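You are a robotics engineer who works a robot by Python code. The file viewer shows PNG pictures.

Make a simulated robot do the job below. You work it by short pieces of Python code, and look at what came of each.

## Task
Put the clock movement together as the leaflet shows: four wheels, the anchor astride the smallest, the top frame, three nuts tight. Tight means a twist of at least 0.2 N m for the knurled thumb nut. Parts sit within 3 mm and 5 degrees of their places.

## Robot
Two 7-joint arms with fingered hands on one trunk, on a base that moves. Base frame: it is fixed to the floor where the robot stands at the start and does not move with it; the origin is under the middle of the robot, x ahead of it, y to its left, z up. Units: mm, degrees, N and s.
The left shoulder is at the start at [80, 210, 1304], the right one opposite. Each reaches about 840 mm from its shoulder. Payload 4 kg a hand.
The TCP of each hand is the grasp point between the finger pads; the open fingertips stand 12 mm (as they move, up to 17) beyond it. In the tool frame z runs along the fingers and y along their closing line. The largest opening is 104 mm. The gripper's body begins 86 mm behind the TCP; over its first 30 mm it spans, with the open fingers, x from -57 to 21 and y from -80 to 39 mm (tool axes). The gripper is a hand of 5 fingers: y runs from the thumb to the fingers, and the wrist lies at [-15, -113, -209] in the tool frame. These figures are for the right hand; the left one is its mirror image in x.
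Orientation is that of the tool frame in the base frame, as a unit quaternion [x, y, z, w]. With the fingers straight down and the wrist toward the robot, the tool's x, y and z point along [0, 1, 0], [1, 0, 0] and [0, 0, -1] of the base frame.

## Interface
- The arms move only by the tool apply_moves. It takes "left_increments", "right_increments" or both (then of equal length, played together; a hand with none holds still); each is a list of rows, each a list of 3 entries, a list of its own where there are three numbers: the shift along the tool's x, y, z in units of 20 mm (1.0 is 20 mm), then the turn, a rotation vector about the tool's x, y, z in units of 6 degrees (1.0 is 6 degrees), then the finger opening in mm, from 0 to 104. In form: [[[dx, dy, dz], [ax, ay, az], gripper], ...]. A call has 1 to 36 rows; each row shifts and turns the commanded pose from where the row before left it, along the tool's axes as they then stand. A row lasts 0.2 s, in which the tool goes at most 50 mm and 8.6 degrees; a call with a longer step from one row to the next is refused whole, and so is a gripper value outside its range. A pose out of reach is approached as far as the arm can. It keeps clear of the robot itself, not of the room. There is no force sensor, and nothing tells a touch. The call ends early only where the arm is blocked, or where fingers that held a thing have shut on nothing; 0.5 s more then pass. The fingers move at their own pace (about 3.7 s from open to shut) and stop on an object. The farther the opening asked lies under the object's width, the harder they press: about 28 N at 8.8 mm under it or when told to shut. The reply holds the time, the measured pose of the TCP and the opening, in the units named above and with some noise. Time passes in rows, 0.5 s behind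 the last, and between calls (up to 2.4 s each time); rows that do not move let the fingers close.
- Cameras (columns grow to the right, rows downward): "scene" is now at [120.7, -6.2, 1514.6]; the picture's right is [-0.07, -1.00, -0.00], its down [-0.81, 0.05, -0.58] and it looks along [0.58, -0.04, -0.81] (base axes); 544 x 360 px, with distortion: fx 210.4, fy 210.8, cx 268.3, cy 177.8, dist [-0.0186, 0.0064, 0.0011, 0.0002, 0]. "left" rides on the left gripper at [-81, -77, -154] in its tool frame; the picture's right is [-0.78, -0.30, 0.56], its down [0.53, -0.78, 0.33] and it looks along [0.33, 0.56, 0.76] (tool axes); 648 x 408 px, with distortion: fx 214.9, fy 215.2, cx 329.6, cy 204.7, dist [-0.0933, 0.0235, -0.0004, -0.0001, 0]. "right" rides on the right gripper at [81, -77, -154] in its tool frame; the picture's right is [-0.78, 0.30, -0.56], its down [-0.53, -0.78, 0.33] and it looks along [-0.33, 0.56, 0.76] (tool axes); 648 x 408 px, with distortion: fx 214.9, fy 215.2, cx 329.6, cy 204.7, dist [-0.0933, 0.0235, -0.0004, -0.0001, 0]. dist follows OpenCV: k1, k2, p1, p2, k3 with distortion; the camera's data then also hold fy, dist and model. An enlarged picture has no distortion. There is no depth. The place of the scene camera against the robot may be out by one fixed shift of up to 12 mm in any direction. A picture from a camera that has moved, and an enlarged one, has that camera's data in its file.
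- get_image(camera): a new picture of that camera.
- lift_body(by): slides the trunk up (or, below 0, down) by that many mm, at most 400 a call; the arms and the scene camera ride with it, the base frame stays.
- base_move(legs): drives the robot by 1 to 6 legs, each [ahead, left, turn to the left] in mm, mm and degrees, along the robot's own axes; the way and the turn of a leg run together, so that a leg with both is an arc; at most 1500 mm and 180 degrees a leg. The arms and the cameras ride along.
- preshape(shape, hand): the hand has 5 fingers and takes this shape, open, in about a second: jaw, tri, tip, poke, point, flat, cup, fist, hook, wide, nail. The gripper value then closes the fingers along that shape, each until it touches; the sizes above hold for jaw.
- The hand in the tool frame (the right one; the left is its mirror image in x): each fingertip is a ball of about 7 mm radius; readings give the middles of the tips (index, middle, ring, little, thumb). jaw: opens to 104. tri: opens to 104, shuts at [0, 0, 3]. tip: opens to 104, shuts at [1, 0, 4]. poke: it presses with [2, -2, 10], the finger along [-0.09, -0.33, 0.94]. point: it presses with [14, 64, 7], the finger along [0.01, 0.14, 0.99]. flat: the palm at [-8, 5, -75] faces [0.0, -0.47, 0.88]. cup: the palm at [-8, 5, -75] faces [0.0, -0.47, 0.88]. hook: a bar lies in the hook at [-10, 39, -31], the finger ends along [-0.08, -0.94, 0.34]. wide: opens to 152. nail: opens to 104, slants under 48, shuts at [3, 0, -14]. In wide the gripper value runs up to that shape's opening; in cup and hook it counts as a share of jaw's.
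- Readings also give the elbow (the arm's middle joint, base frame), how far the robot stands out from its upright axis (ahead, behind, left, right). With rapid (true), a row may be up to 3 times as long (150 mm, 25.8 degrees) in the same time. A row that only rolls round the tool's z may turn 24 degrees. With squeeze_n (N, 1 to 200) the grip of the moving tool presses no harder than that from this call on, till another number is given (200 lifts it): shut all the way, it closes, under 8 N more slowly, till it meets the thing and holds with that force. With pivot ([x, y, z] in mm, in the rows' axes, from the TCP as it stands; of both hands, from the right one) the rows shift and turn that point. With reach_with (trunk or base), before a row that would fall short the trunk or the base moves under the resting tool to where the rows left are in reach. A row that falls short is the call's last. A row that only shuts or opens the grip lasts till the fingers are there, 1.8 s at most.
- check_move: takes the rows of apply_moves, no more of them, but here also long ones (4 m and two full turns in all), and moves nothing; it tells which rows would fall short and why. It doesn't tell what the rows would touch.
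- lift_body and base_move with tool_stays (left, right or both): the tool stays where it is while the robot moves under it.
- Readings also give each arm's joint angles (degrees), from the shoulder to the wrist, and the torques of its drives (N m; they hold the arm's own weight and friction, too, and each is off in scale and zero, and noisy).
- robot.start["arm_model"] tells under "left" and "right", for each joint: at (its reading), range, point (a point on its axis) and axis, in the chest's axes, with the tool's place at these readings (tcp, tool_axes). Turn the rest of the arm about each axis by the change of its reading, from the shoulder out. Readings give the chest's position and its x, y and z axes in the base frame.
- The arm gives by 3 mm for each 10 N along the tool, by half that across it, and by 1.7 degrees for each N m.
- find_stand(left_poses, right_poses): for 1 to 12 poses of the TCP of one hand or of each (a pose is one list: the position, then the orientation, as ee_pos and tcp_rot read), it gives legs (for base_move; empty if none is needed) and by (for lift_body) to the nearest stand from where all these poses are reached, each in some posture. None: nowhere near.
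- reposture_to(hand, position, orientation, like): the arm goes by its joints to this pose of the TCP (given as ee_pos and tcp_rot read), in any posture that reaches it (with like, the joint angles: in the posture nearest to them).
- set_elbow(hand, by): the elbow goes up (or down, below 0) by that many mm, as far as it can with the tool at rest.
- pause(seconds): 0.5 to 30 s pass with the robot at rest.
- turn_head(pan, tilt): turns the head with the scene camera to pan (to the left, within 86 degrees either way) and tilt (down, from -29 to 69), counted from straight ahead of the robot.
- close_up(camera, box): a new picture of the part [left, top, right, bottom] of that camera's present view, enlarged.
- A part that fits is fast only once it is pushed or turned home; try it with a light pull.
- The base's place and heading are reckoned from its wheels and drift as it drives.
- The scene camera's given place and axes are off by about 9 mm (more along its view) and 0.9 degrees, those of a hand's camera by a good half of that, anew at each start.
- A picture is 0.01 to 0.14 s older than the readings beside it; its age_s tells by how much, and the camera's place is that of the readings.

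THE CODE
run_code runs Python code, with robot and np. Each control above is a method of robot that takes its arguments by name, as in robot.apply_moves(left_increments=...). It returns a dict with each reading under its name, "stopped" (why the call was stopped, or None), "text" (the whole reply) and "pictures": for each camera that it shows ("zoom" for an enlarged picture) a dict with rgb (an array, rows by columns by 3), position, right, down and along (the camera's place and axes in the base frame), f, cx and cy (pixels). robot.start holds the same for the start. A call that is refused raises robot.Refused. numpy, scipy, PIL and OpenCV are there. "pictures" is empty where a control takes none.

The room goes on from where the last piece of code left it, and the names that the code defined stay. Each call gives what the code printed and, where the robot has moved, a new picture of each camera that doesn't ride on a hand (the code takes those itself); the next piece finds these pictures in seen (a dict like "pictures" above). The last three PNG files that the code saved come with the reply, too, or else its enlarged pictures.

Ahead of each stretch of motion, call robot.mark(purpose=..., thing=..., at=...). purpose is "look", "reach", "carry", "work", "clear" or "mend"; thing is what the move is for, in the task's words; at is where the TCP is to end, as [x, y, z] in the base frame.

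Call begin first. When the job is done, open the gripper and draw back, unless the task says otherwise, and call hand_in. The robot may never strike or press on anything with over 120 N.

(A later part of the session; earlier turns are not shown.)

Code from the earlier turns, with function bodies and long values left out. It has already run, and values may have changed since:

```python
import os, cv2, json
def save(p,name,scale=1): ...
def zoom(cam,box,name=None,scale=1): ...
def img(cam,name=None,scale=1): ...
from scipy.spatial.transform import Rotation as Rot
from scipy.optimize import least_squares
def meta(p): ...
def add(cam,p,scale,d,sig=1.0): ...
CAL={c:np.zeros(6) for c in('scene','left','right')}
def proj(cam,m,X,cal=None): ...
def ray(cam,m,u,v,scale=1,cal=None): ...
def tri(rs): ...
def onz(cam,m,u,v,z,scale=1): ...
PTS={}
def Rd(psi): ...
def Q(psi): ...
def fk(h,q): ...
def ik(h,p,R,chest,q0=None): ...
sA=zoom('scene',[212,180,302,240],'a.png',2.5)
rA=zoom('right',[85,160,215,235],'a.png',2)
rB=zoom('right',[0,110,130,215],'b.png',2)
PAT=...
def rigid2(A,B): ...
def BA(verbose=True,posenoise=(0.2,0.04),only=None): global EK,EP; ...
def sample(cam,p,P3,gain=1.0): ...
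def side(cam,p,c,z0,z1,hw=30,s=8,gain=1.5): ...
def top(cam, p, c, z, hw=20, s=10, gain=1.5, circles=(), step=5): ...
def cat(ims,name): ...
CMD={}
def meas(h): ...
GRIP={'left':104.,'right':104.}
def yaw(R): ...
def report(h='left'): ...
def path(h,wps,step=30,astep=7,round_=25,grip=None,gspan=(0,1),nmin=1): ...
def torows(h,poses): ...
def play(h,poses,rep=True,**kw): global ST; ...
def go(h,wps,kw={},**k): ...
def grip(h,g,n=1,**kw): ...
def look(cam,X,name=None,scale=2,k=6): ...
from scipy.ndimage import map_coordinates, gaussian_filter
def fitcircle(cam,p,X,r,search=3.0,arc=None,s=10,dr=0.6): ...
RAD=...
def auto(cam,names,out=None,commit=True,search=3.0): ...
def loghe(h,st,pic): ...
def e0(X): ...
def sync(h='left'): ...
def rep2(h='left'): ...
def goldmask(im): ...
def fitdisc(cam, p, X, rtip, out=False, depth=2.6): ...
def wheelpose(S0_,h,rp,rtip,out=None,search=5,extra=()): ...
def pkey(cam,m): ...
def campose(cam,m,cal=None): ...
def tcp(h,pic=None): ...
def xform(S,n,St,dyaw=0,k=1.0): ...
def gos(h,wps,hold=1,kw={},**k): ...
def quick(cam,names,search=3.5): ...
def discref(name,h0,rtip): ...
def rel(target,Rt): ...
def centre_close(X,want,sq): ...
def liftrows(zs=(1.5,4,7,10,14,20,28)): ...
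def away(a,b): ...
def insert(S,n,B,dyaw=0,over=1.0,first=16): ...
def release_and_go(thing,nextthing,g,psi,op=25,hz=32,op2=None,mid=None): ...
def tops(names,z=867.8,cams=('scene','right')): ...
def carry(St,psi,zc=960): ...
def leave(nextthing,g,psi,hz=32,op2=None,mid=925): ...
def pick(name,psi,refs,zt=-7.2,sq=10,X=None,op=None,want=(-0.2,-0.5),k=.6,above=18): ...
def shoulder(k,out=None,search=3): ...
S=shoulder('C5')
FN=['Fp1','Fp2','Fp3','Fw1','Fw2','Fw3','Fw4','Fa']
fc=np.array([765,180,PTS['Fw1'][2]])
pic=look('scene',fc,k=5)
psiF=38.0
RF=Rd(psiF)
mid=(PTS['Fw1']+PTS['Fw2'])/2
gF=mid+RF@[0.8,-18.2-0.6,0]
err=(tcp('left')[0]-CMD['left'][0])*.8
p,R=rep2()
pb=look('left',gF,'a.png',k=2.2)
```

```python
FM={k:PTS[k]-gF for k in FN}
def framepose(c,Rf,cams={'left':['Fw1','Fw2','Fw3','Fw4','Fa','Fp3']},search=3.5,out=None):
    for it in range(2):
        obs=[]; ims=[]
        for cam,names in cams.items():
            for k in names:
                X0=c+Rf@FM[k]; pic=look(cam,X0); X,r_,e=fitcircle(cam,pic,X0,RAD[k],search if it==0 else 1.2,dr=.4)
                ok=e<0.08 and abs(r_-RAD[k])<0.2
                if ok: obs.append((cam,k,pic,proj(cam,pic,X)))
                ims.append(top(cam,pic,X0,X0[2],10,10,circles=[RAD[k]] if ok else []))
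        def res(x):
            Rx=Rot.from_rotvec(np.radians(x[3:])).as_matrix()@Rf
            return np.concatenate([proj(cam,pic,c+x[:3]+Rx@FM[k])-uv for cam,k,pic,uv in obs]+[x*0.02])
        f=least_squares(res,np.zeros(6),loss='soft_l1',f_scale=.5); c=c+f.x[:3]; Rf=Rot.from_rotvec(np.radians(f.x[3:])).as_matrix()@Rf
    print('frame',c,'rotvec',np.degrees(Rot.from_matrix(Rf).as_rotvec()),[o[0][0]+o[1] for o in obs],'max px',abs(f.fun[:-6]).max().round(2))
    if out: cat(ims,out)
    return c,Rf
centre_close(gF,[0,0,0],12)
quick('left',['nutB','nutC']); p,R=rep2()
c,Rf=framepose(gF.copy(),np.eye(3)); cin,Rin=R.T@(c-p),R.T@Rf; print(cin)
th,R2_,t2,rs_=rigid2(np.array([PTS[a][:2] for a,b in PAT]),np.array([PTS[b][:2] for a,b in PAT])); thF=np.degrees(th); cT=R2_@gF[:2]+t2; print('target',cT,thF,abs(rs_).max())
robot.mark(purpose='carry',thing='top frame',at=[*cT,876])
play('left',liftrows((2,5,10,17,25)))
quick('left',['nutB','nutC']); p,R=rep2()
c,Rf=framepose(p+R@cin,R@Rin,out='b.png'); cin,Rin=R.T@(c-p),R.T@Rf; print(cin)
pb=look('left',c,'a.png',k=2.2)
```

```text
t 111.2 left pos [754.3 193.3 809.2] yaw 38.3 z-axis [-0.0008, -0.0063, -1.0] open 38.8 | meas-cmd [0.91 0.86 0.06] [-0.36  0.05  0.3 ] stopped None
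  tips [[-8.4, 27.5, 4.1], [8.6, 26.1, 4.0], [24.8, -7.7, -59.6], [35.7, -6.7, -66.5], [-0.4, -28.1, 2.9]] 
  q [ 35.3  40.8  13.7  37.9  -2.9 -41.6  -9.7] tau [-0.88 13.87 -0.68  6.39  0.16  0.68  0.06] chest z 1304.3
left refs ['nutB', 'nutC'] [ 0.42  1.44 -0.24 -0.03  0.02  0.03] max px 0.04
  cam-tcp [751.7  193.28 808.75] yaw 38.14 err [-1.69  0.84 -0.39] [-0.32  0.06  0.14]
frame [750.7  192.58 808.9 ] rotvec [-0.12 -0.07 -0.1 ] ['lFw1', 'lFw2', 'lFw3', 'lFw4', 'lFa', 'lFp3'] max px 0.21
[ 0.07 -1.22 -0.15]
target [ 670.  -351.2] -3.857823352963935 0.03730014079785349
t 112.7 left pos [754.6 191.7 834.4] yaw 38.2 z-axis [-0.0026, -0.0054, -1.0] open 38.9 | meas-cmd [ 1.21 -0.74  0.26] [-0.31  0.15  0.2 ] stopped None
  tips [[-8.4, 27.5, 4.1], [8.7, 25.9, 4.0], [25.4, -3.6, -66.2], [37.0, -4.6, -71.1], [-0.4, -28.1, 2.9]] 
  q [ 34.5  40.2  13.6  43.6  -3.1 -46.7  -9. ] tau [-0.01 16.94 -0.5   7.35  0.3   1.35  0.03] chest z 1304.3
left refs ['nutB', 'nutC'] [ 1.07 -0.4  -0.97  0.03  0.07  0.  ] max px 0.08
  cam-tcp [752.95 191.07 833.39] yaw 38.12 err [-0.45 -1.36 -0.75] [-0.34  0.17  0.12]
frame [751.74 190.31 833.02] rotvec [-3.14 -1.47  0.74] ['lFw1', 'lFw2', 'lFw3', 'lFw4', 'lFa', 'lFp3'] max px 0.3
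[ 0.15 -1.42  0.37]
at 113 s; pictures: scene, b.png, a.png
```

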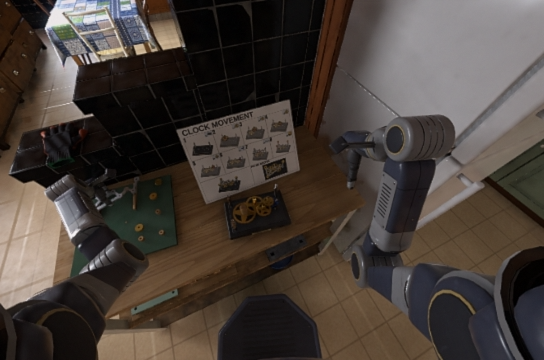

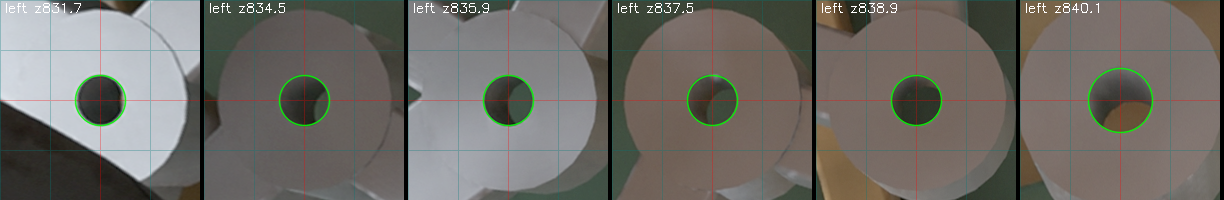

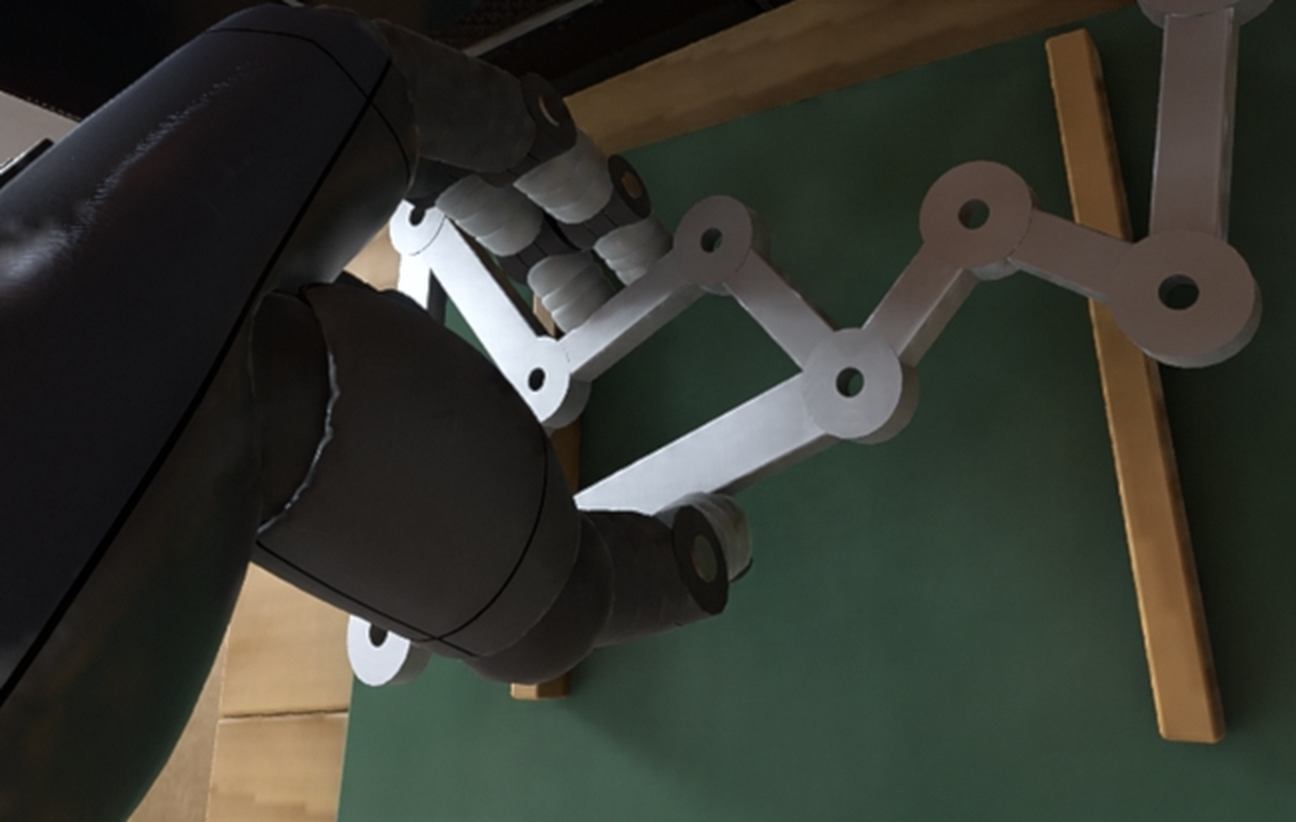

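```python
RT=Rot.from_euler('z',thF,degrees=True).as_matrix(); zF=PTS['S1'][2]+8.0
def fmove(c,Rf,ct,Rt=RT):
    Rc=Rt@Rf.T; p,R=tcp('left'); return CMD['left'][0]+np.array(ct)+Rc@(p-c)-p, Rc@CMD['left'][1]
e,Re=fmove(c,Rf,[*cT,zF+42]); e=e-[0,1.5,2]
p0=CMD['left'][0]; Rm=Rf.T@CMD['left'][1]
gos('left',[(p0+[-10,-10,45],Rm),([625,-40,935],Re),([e[0],e[1],942],Re),(e,Re)],step=28,round_=70,hold=2,kw=dict(squeeze_n=18))
p,R=rep2()
pb=look('left',p,'a.png',k=2.0); pr=look('right',p,'c.png',k=2.5)
c,Rf=framepose(p+R@cin,R@Rin,out='b.png'); print(R.T@(c-p),np.degrees(Rot.from_matrix(R.T@Rf@Rin.T).as_rotvec()))
```

```text
t 119.1 left pos [ 673.3 -350.3  920.8] yaw 33.8 z-axis [-0.021, 0.0497, -0.9985] open 36.3 | meas-cmd [1.58 0.4  3.39] [-0.38 -0.06  0.4 ] stopped None
  tips [[-9.0, 25.4, 4.1], [8.7, 25.9, 4.0], [25.4, -3.6, -66.2], [37.0, -4.6, -71.1], [-0.4, -28.1, 2.9]] 
  q [ -23.7   21.3  -21.9   88.6  -30.  -100.4   68.7] tau [ 0.11 10.64  0.26  5.61 -1.21  0.52  0.14] chest z 1303.9
  cam-tcp [ 674.43 -350.76  919.63] yaw 33.50 err [ 2.71 -0.06  2.22] [-0.41 -0.09  0.12]
frame [ 673.03 -351.6   919.19] rotvec [ 0.37  0.09 -4.48] ['lFw1', 'lFw2', 'lFw3', 'lFw4', 'lFa', 'lFp3'] max px 0.25
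[ 0.06 -1.64  0.43] [0.02 0.58 0.61]
at 119 s; pictures: scene, a.png, c.png, b.png
```

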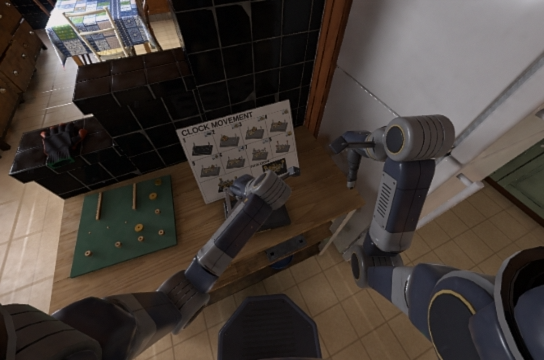

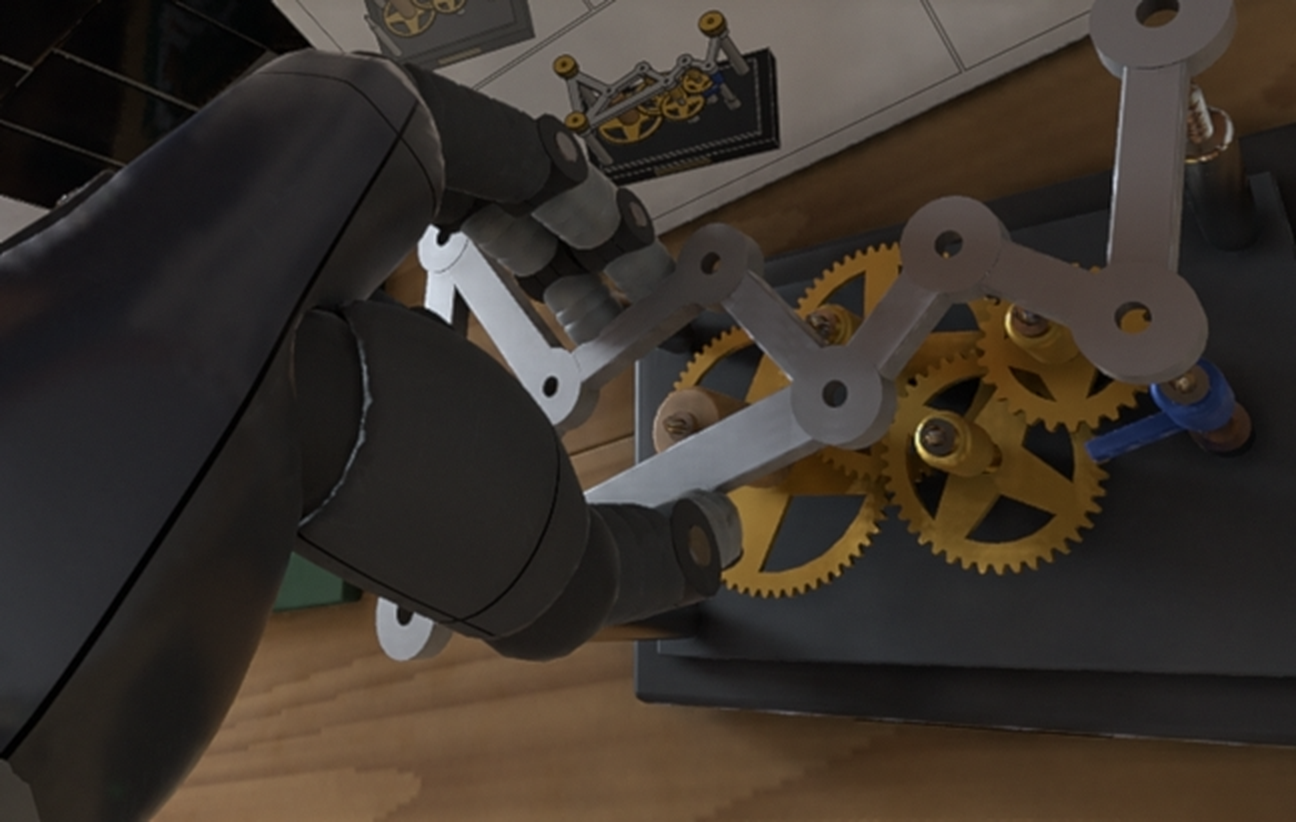

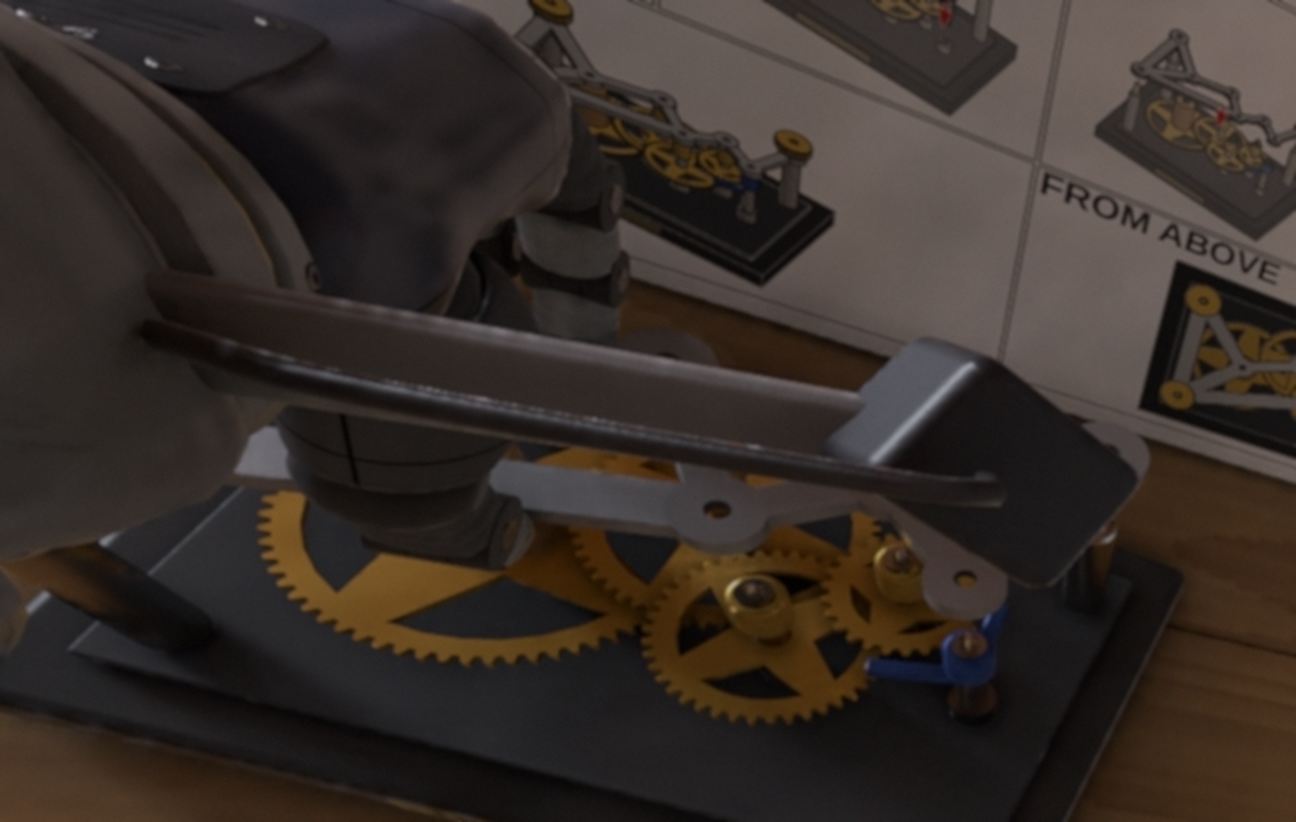

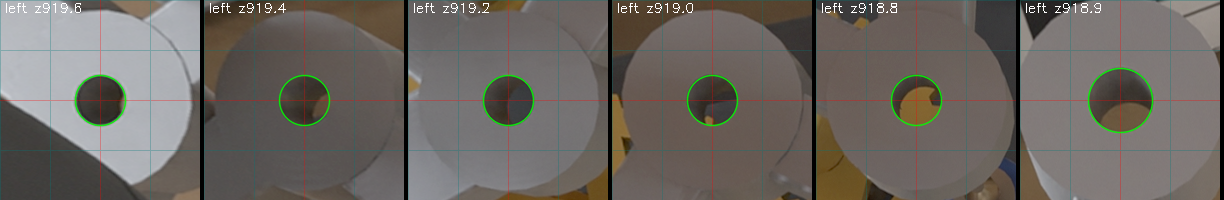

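```python
for i in range(1,6): PTS['C%d'%i]=PTS['B%d'%i]+[0,0,51.7]
for k in('P1','P2','P3'): PTS[k+'t']=np.array([*PTS[k][:2],PTS['B1'][2]+71.7])
CN=['C1','C2','C3','C4','C5']
quick('left',CN); p,R=rep2()
auto('left',CN,'a.png',commit=False,search=1)
zp=PTS['B1'][2]-11
cor={'fl':onz('scene',sA,320,794,zp,2.5),'fr':onz('scene',sA,1121,588,zp,2.5),'br':onz('right',rA,1187,349,zp,2)}; print(cor)
cat([top('left',look('left',X),X,zp,10,12,2.5) for X in cor.values()]+[top('scene',sA,X,zp,10,12,2.5) for X in cor.values()],'b.png')
cat([top('right',pic,cor[k],zp,10,12,2.5) for k,pic in(('fl',rB),('br',rA))],'c.png')
c,Rf=framepose(p+R@cin,R@Rin); cin,Rin=R.T@(c-p),R.T@Rf; print(cT,thF)
```

```text
left refs ['C3', 'C5'] [-0.82  1.29 -0.48 -0.23 -0.04 -0.08] max px 1.46
  cam-tcp [ 672.18 -350.38  920.  ] yaw 33.71 err [0.45 0.32 2.58] [-0.43  0.04  0.33]
left C1 [-0.16 -0.24] r 4.22 e 0.05 ok
left C2 [0.06 0.19] r 4.42 e 0.15 REJECT
left C3 [0.11 0.  ] r 4.19 e 0.04 ok
left C4 [-1.21  0.71] r 4.12 e 0.30 REJECT
left C5 [-0.07  0.03] r 4.19 e 0.03 ok
{'fl': array([ 601.4 , -280.9 ,  805.62]), 'fr': array([ 642.14, -474.91,  805.62]), 'br': array([ 759.09, -451.37,  805.62])}
frame [ 670.78 -351.21  919.55] rotvec [ 0.35  0.21 -4.27] ['lFw1', 'lFw2', 'lFw3', 'lFw4', 'lFa', 'lFp3'] max px 0.23
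[ 670.  -351.2] -3.857823352963935
at 119 s; pictures: a.png, b.png, c.png
```

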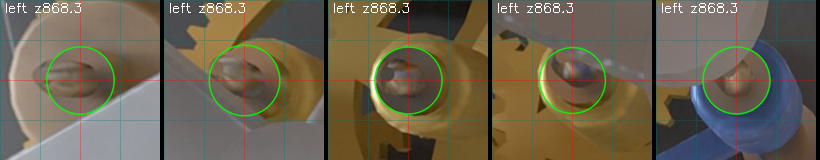

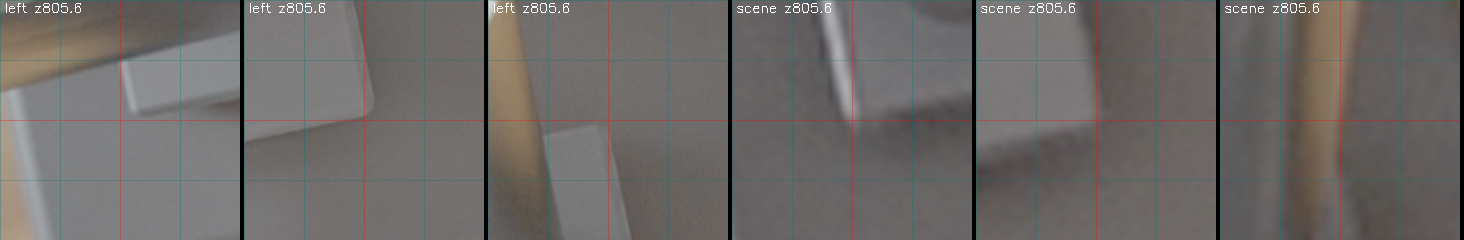

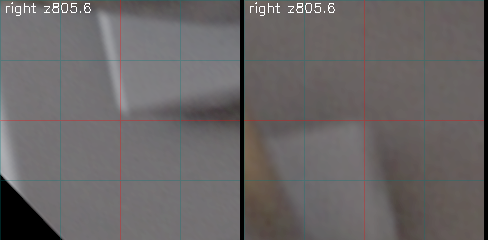

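```python
quick('left',['C1','C3','C5'],search=1); p,R=rep2()
c,Rf=framepose(p+R@cin,R@Rin); cin,Rin=R.T@(c-p),R.T@Rf
def patch(cam,X,hw,s=10):
    a,b=np.meshgrid(np.arange(-hw*s,hw*s+1)/s,np.arange(-hw*s,hw*s+1)/s,indexing='ij'); pic=look(cam,X)
    g=sample(cam,pic,np.stack([X[0]+a,X[1]+b,np.full(a.shape,X[2])],-1),1.8).astype(np.float32).mean(-1)
    return gaussian_filter(g,1.5)-gaussian_filter(g,8),pic
TPL=[]
for X in (np.array([601.9,-281.5,804.7]),np.array([642.6,-475.2,804.7]),np.array([759.,-452.5,804.7])): TPL.append((X,patch('left',X,4)[0]))
def tie(cam='left',names=(),search=1.0):
    obs=[]
    for X,t in TPL:
        im,pic=patch(cam,X,9); m=cv2.matchTemplate(im,t[5:-5,5:-5],cv2.TM_CCOEFF_NORMED); i,j=np.unravel_index(m.argmax(),m.shape)
        if m.max()>.6: obs.append((X,pic,proj(cam,pic,X+[(i-55)/10,(j-55)/10,0])))
        print('  tpl',round(float(m.max()),2),(i-55)/10,(j-55)/10,end='')
    def solve():
        def res(x): return np.concatenate([(proj(cam,p,X,{cam:CAL[cam]+x})-uv)/0.6 for X,p,uv in obs]+[x[:3]/1.,x[3:]/.12])
        f=least_squares(res,np.zeros(6),loss='soft_l1'); EK[pkey(cam,obs[0][1])]=f.x; print('  tie',len(obs),f.x,'max',abs(f.fun[:-6]).max().round(2))
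    solve()
gos('left',[fmove(c,Rf,[*cT,zF+24])],step=7,hold=1)
tie(); p,R=rep2()
c,Rf=framepose(p+R@cin,R@Rin); cin,Rin=R.T@(c-p),R.T@Rf; print(cT,zF,thF)
auto('left',CN,'b.png',commit=False,search=1)
pb=look('left',p+[20,-40,0],'a.png',k=2.0)
cat([side('left',look('left',PTS[k]),PTS[k],860,915,15,10) for k in('P1t','P2t','P3t')]+[side(cm,look(cm,PTS[k]),PTS[k],860,915,15,10) for cm,k in(('right','P1t'),('right','P3t'),('scene','P3t'))],'c.png')
```

```text
left refs ['C1', 'C3', 'C5'] [-0.84  1.45 -0.84 -0.14 -0.06 -0.04] max px 1.8
  cam-tcp [ 672.2  -350.48  920.32] yaw 33.63 err [0.47 0.22 2.91] [-0.39 -0.01  0.26]
frame [ 670.8  -351.31  919.87] rotvec [ 0.38  0.18 -4.34] ['lFw1', 'lFw2', 'lFw3', 'lFw4', 'lFa', 'lFp3'] max px 0.26
t 120.1 left pos [ 673.  -350.   901.7] yaw 34.0 z-axis [-0.0229, 0.0506, -0.9985] open 36.3 | meas-cmd [2.08 0.58 3.88] [0.06 0.21 0.17] stopped None
  tips [[-9.0, 25.4, 4.1], [8.7, 25.9, 4.0], [25.4, -3.6, -66.2], [37.0, -4.6, -71.1], [-0.4, -28.1, 2.9]] 
  q [-23.8  20.  -21.9  86.1 -30.2 -97.7  71. ] tau [-0.22 11.5   0.17  6.09 -1.17  0.31  0.15] chest z 1303.9
  tpl 0.96 0.8 -0.5  tpl 0.97 0.7 0.0  tpl 0.93 0.5 -0.1  tie 3 [-0.36  0.32 -0.52 -0.03 -0.02  0.02] max 0.3
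  cam-tcp [ 671.23 -350.67  900.63] yaw 34.03 err [ 0.31 -0.09  2.81] [0.08 0.15 0.16]
frame [ 669.87 -351.55  900.14] rotvec [ 0.53  0.16 -3.81] ['lFw1', 'lFw2', 'lFw3', 'lFw4', 'lFa', 'lFp3'] max px 0.32
[ 670.  -351.2] 876.2833401584455 -3.857823352963935
left C1 [-0.04 -0.  ] r 4.22 e 0.03 ok
left C2 [0.04 0.08] r 4.31 e 0.09 ok
left C3 [ 0.15 -0.05] r 4.20 e 0.05 ok
left C4 [-0.09  0.81] r 4.42 e 0.26 REJECT
left C5 [-0.09 -0.1 ] r 4.24 e 0.25 REJECT
at 120 s; pictures: scene, b.png, a.png, c.png
```

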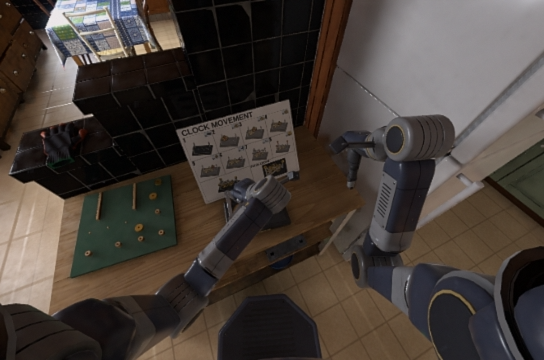

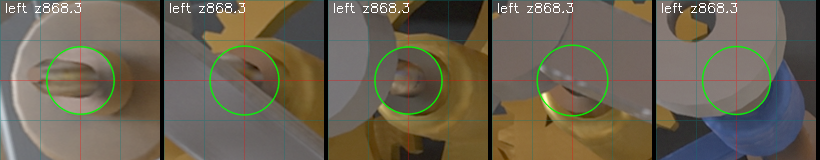

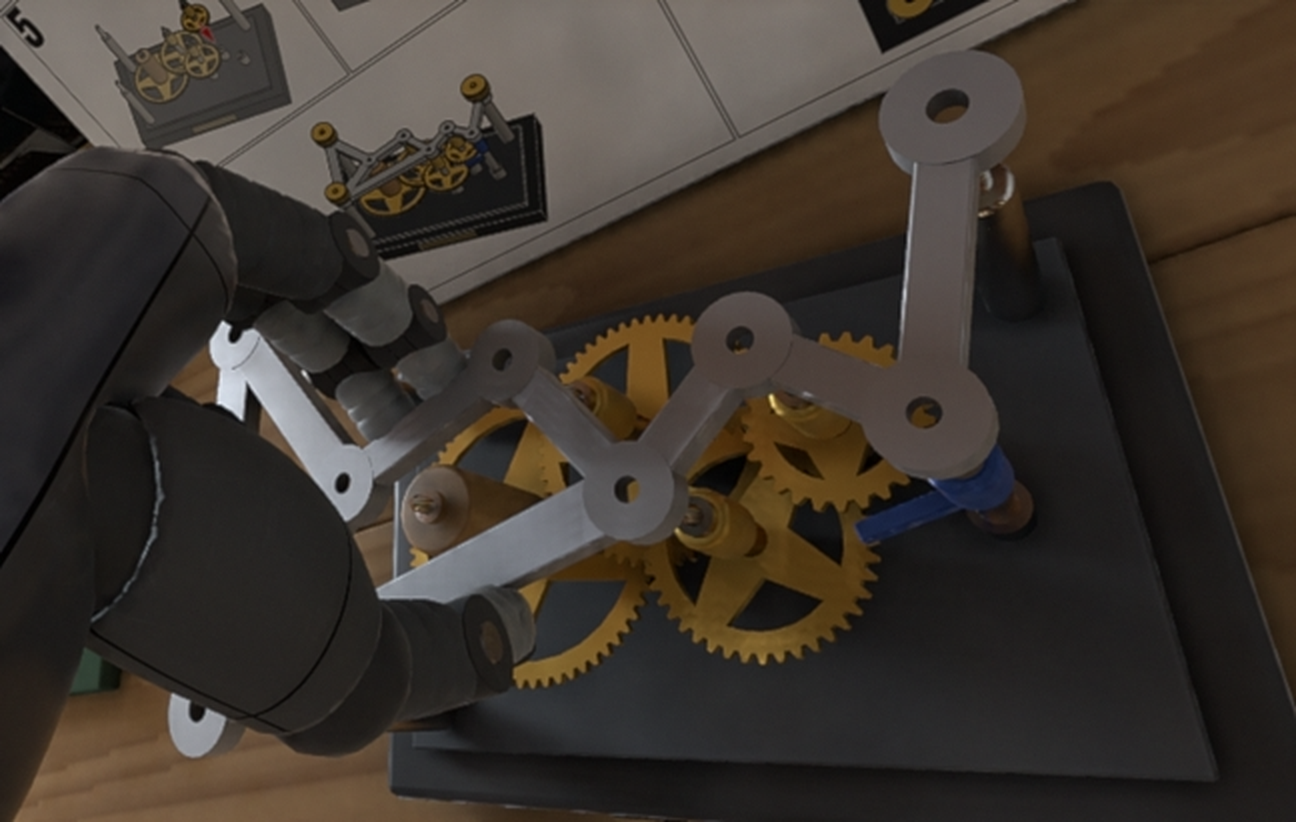

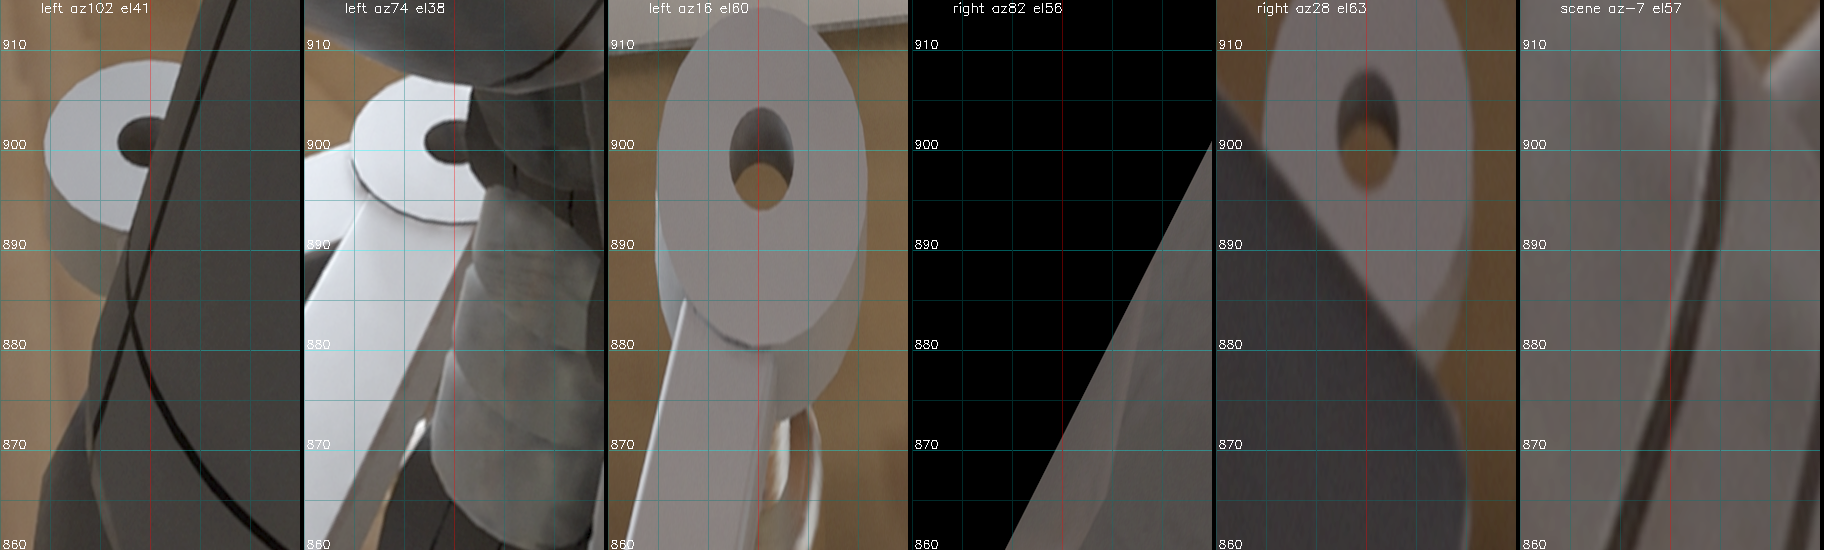

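```python
gos('left',[fmove(c,Rf,[*cT,zF+21.5]),fmove(c,Rf,[*cT,zF+9.5])],step=3,round_=1,hold=0)
tie(); p,R=rep2()
c,Rf=framepose(p+R@cin,R@Rin,out='b.png'); print(R.T@(c-p)-cin,np.degrees(Rot.from_matrix(R.T@Rf@Rin.T).as_rotvec())); cin,Rin=R.T@(c-p),R.T@Rf; print(cT,zF,thF)
pb=look('left',p+[20,-40,0],'a.png',k=2.0)
```

```text
t 122.0 left pos [ 673.1 -350.4  886.1] yaw 34.0 z-axis [-0.0151, 0.0397, -0.9991] open 36.3 | meas-cmd [ 2.05 -0.17  2.64] [-0.03 -0.1   0.22] stopped None
  tips [[-9.0, 25.4, 4.1], [8.7, 25.9, 4.0], [25.4, -3.6, -66.2], [37.0, -4.6, -71.1], [-0.4, -28.1, 2.9]] 
  q [-23.6  18.6 -21.9  84.8 -30.4 -94.7  72.6] tau [-0.07 10.1   0.35  6.29 -1.22  0.38  0.05] chest z 1303.9
  tpl 0.91 1.2 0.6  tpl 0.97 0.8 -0.1  tpl 0.92 1.2 -0.4  tie 3 [ 0.02  0.89  0.42 -0.12 -0.02 -0.11] max 0.37
  cam-tcp [ 671.21 -350.49  885.33] yaw 34.09 err [ 0.17 -0.26  1.87] [-0.01  0.02  0.27]
frame [ 669.89 -351.41  884.83] rotvec [-0.07 -0.11 -3.68] ['lFw1', 'lFw2', 'lFw3', 'lFw4', 'lFa'] max px 0.2
[-0.04  0.01  0.01] [ 0.02  0.03 -0.07]
[ 670.  -351.2] 876.2833401584455 -3.857823352963935
at 122 s; pictures: scene, b.png, a.png
```

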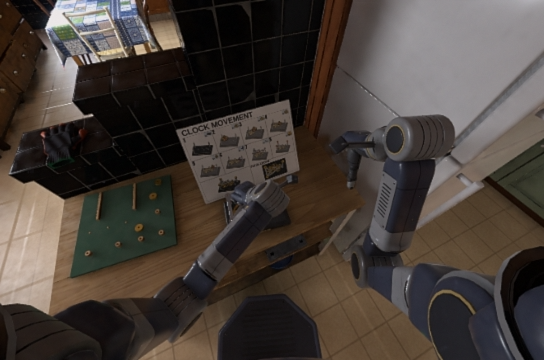

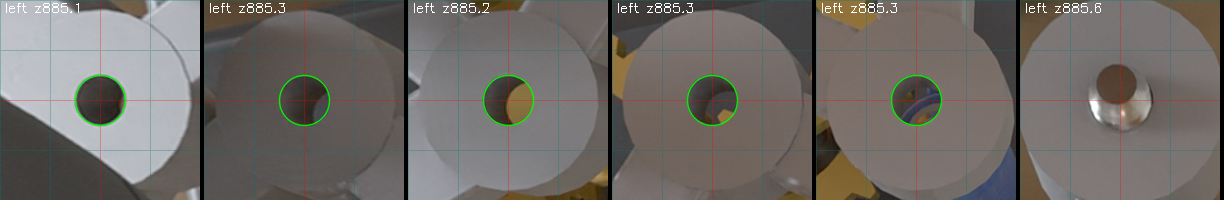

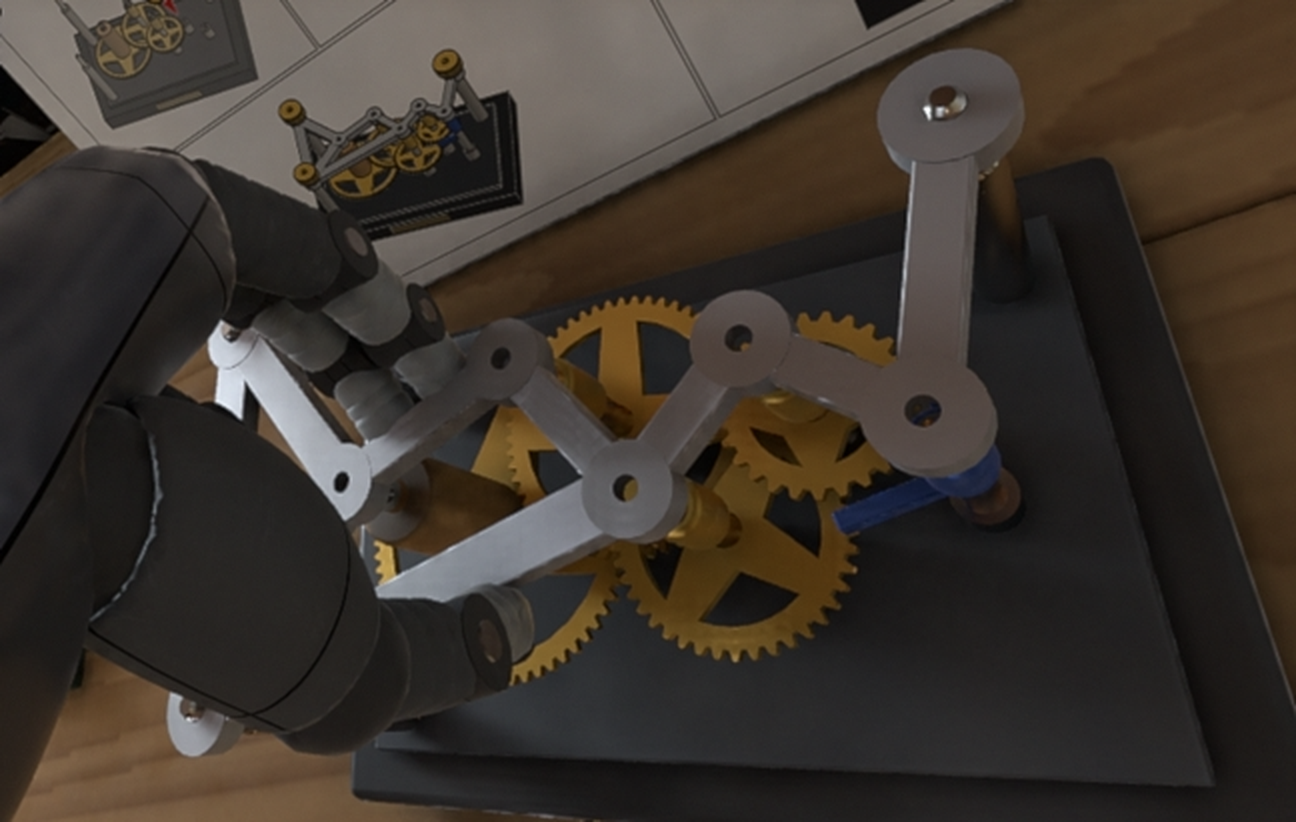

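```python
p0,R0_=CMD['left']
gos('left',[(p0-[0,0,c[2]-zF+2.0],R0_)],step=2.5,hold=1)
tie(); p,R=rep2()
c,Rf=framepose(p+R@cin,R@Rin,out='b.png'); print(R.T@(c-p)-cin,np.degrees(Rot.from_matrix(R.T@Rf@Rin.T).as_rotvec())); print(cT,zF,thF)
pb=look('left',p+[20,-40,0],'a.png',k=2.0)
```

```text
t 123.7 left pos [ 673.2 -349.7  876.9] yaw 34.1 z-axis [-0.0152, 0.0397, -0.9991] open 36.4 | meas-cmd [2.15 0.53 3.99] [-0.02 -0.1   0.32] stopped None
  tips [[-9.0, 25.4, 4.1], [8.7, 25.9, 4.0], [25.4, -3.6, -66.2], [37.0, -4.6, -71.1], [-0.4, -28.1, 2.9]] 
  q [-23.6  18.1 -21.8  83.5 -30.6 -93.2  73.5] tau [-0.76  9.64  0.02  5.33 -0.74  0.1   0.1 ] chest z 1304.0
  tpl 0.53 1.4 -1.7  tpl 0.98 0.3 -0.2  tpl 0.89 0.7 -0.6  tie 2 [ 0.05  0.3   0.46 -0.16 -0.06 -0.12] max 0.34
  cam-tcp [ 671.3  -349.79  875.99] yaw 34.11 err [0.25 0.44 3.08] [-0.01 -0.04  0.28]
frame [ 669.88 -350.67  875.87] rotvec [ 0.01 -0.03 -3.75] ['lFw1', 'lFw2', 'lFw3', 'lFw4', 'lFa'] max px 0.35
[ 0.09 -0.06 -0.38] [0.06 0.13 0.09]
[ 670.  -351.2] 876.2833401584455 -3.857823352963935
at 124 s; pictures: scene, b.png, a.png
```

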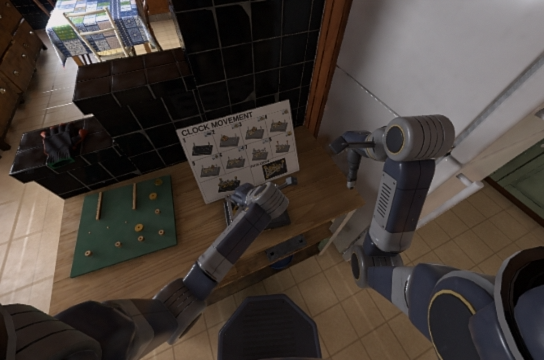

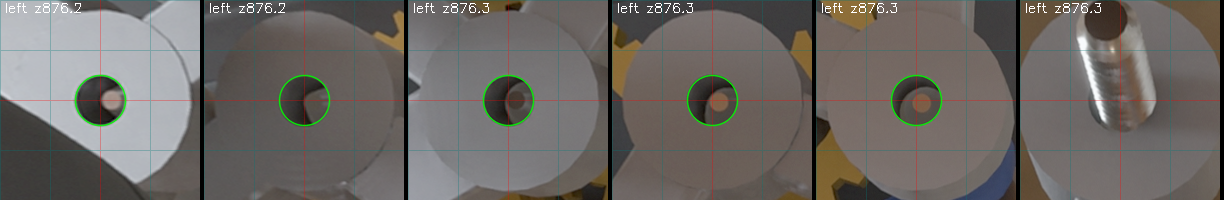

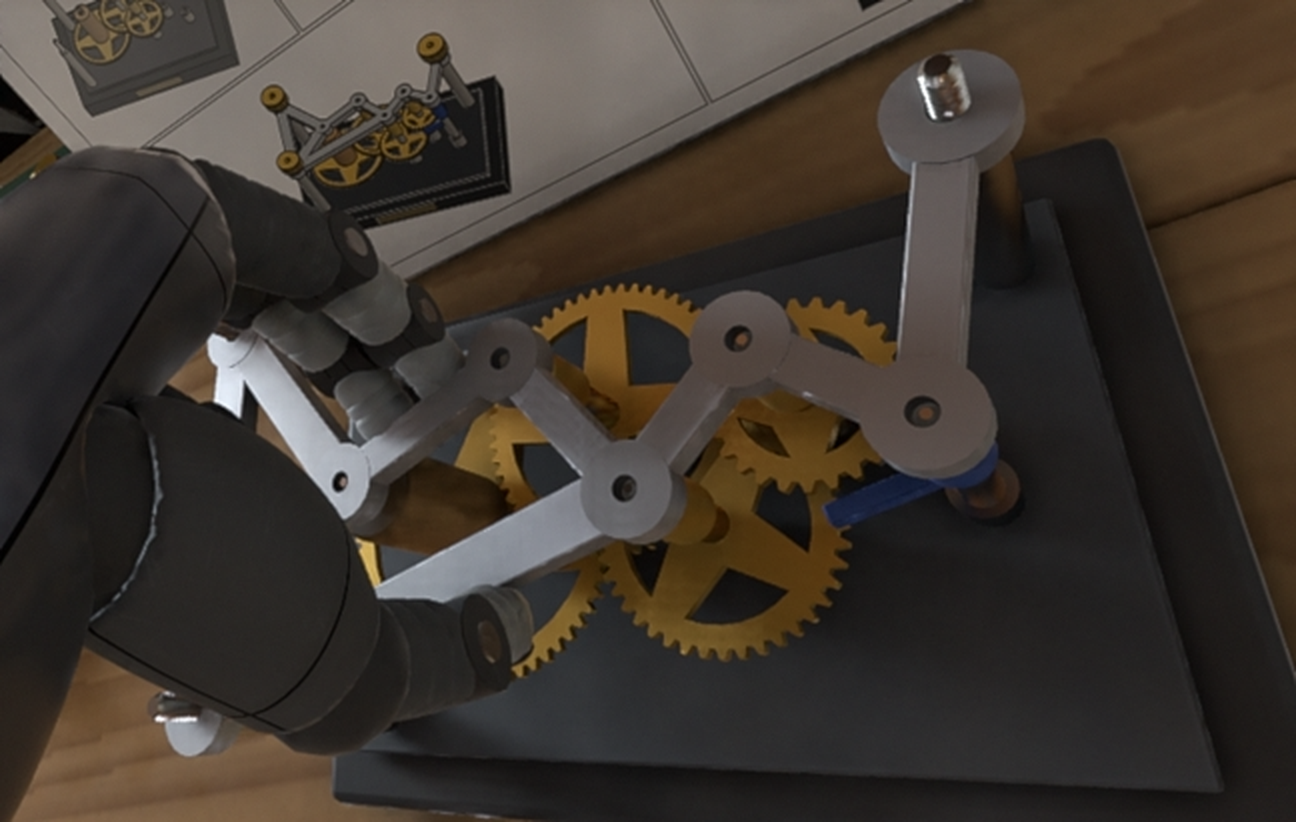

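```python
p,R=CMD['left']
robot.mark(purpose='clear',thing='top frame',at=(p+[0,0,50]).tolist())
grip('left',56)
tie(); p,R=rep2(); c,Rf=framepose(c,Rf)
gA=PTS['nutA']+[0,0,-0.7]-Rd(40)@[0,.7,0]; print(gA)
leave('first nut',gA,40,hz=28,op2=42,mid=900)
auto('left',['nutA','nutB','K2','K4'],search=3.5); BA(only=['nutA'],posenoise=(0.9,0.12)); rep2()
quick('scene',['nutB','nutC','K2','K4'])
look('scene',PTS['B3']+[0,0,30],'a.png'); look('left',PTS['nutA'],'b.png',k=3)
zoom('right',[260,85,368,153],'c.png',2);
```

```text
t 125.1 left pos [ 672.2 -349.3  875.4] yaw 34.1 z-axis [-0.0152, 0.0397, -0.9991] open 56.9 | meas-cmd [1.15 0.93 2.49] [-0.02 -0.1   0.32] stopped None
  tips [[-8.3, 34.8, 4.3], [8.0, 35.9, 3.6], [24.7, -7.1, -56.1], [36.1, -8.0, -63.6], [-0.2, -36.1, 3.5]] 
  q [-23.6  18.1 -21.9  83.3 -30.6 -93.1  73.6] tau [-0.54  9.63  0.2   5.63 -0.75  0.22  0.11] chest z 1303.9
  tpl 0.16 0.0 1.7  tpl 0.98 -0.3 -0.5  tpl 0.91 -0.5 -1.0  tie 2 [-0.65 -0.22  0.01 -0.08 -0.08 -0.18] max 0.37
  cam-tcp [ 671.04 -349.82  874.49] yaw 34.18 err [-0.    0.42  1.58] [-0.01 -0.05  0.36]
frame [ 669.64 -350.64  875.83] rotvec [-0.03  0.01 -3.68] ['lFw1', 'lFw2', 'lFw3', 'lFw4', 'lFa'] max px 0.19
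[642.42  58.55 803.9 ]
t 129.8 left pos [642.6  56.1 833.5] yaw 39.9 z-axis [-0.0027, -0.001, -1.0] open 42.1 | meas-cmd [ 0.18 -2.45  1.6 ] [-0.06  0.15 -0.05] stopped None
  tips [[-9.3, 28.1, 4.0], [7.7, 27.8, 3.8], [25.0, -6.7, -55.3], [37.1, -7.6, -62.1], [0.4, -28.9, 2.4]] 
  q [ 21.8   5.7  13.5  88.2  -4.1 -57.    4.6] tau [-0.79  6.48 -0.52  6.18 -0.16  0.78  0.1 ] chest z 1303.8
left nutA [ 0.4  -0.74] r 3.29 e 0.01 ok
left nutB [-0.27 -0.67] r 3.28 e 0.02 ok
left K2 [ 0.1  -0.52] r 7.95 e 0.02 ok
left K4 [ 0.64 -0.3 ] r 7.96 e 0.02 ok
scene [ -4.99   0.94 -12.04  -0.51   0.28   0.25] +- [1.09 1.29 1.2  0.09 0.08 0.09]
left [0.15 2.11 0.3  0.1  0.06 0.38] +- [0.42 0.45 0.55 0.07 0.07 0.08]
right [ 0.35 -0.76  1.2   0.26 -0.11 -0.05] +- [1.11 1.04 0.98 0.11 0.1  0.1 ]
nutA [642.88  58.96 804.76] +- [0.27 0.28 0.39] res mm [0.1 0.  0.2 0.2 0.1 0.1 0.2 0.1 0.1 0.  0.  0.1 0.  0.  0.2 0.  0.1 0. ]
rms 0.44611381205420614 epoch [ 1.21  4.01 -0.13]
  cam-tcp [641.9   57.91 831.56] yaw 39.97 err [-0.52 -0.65 -0.34] [ 0.    0.26 -0.03]
scene refs ['nutB', 'nutC', 'K2', 'K4'] [ 0.02 -0.03  0.02  0.01  0.   -0.  ] max px 0.15
at 130 s; pictures: scene, a.png, b.png, c.png
```

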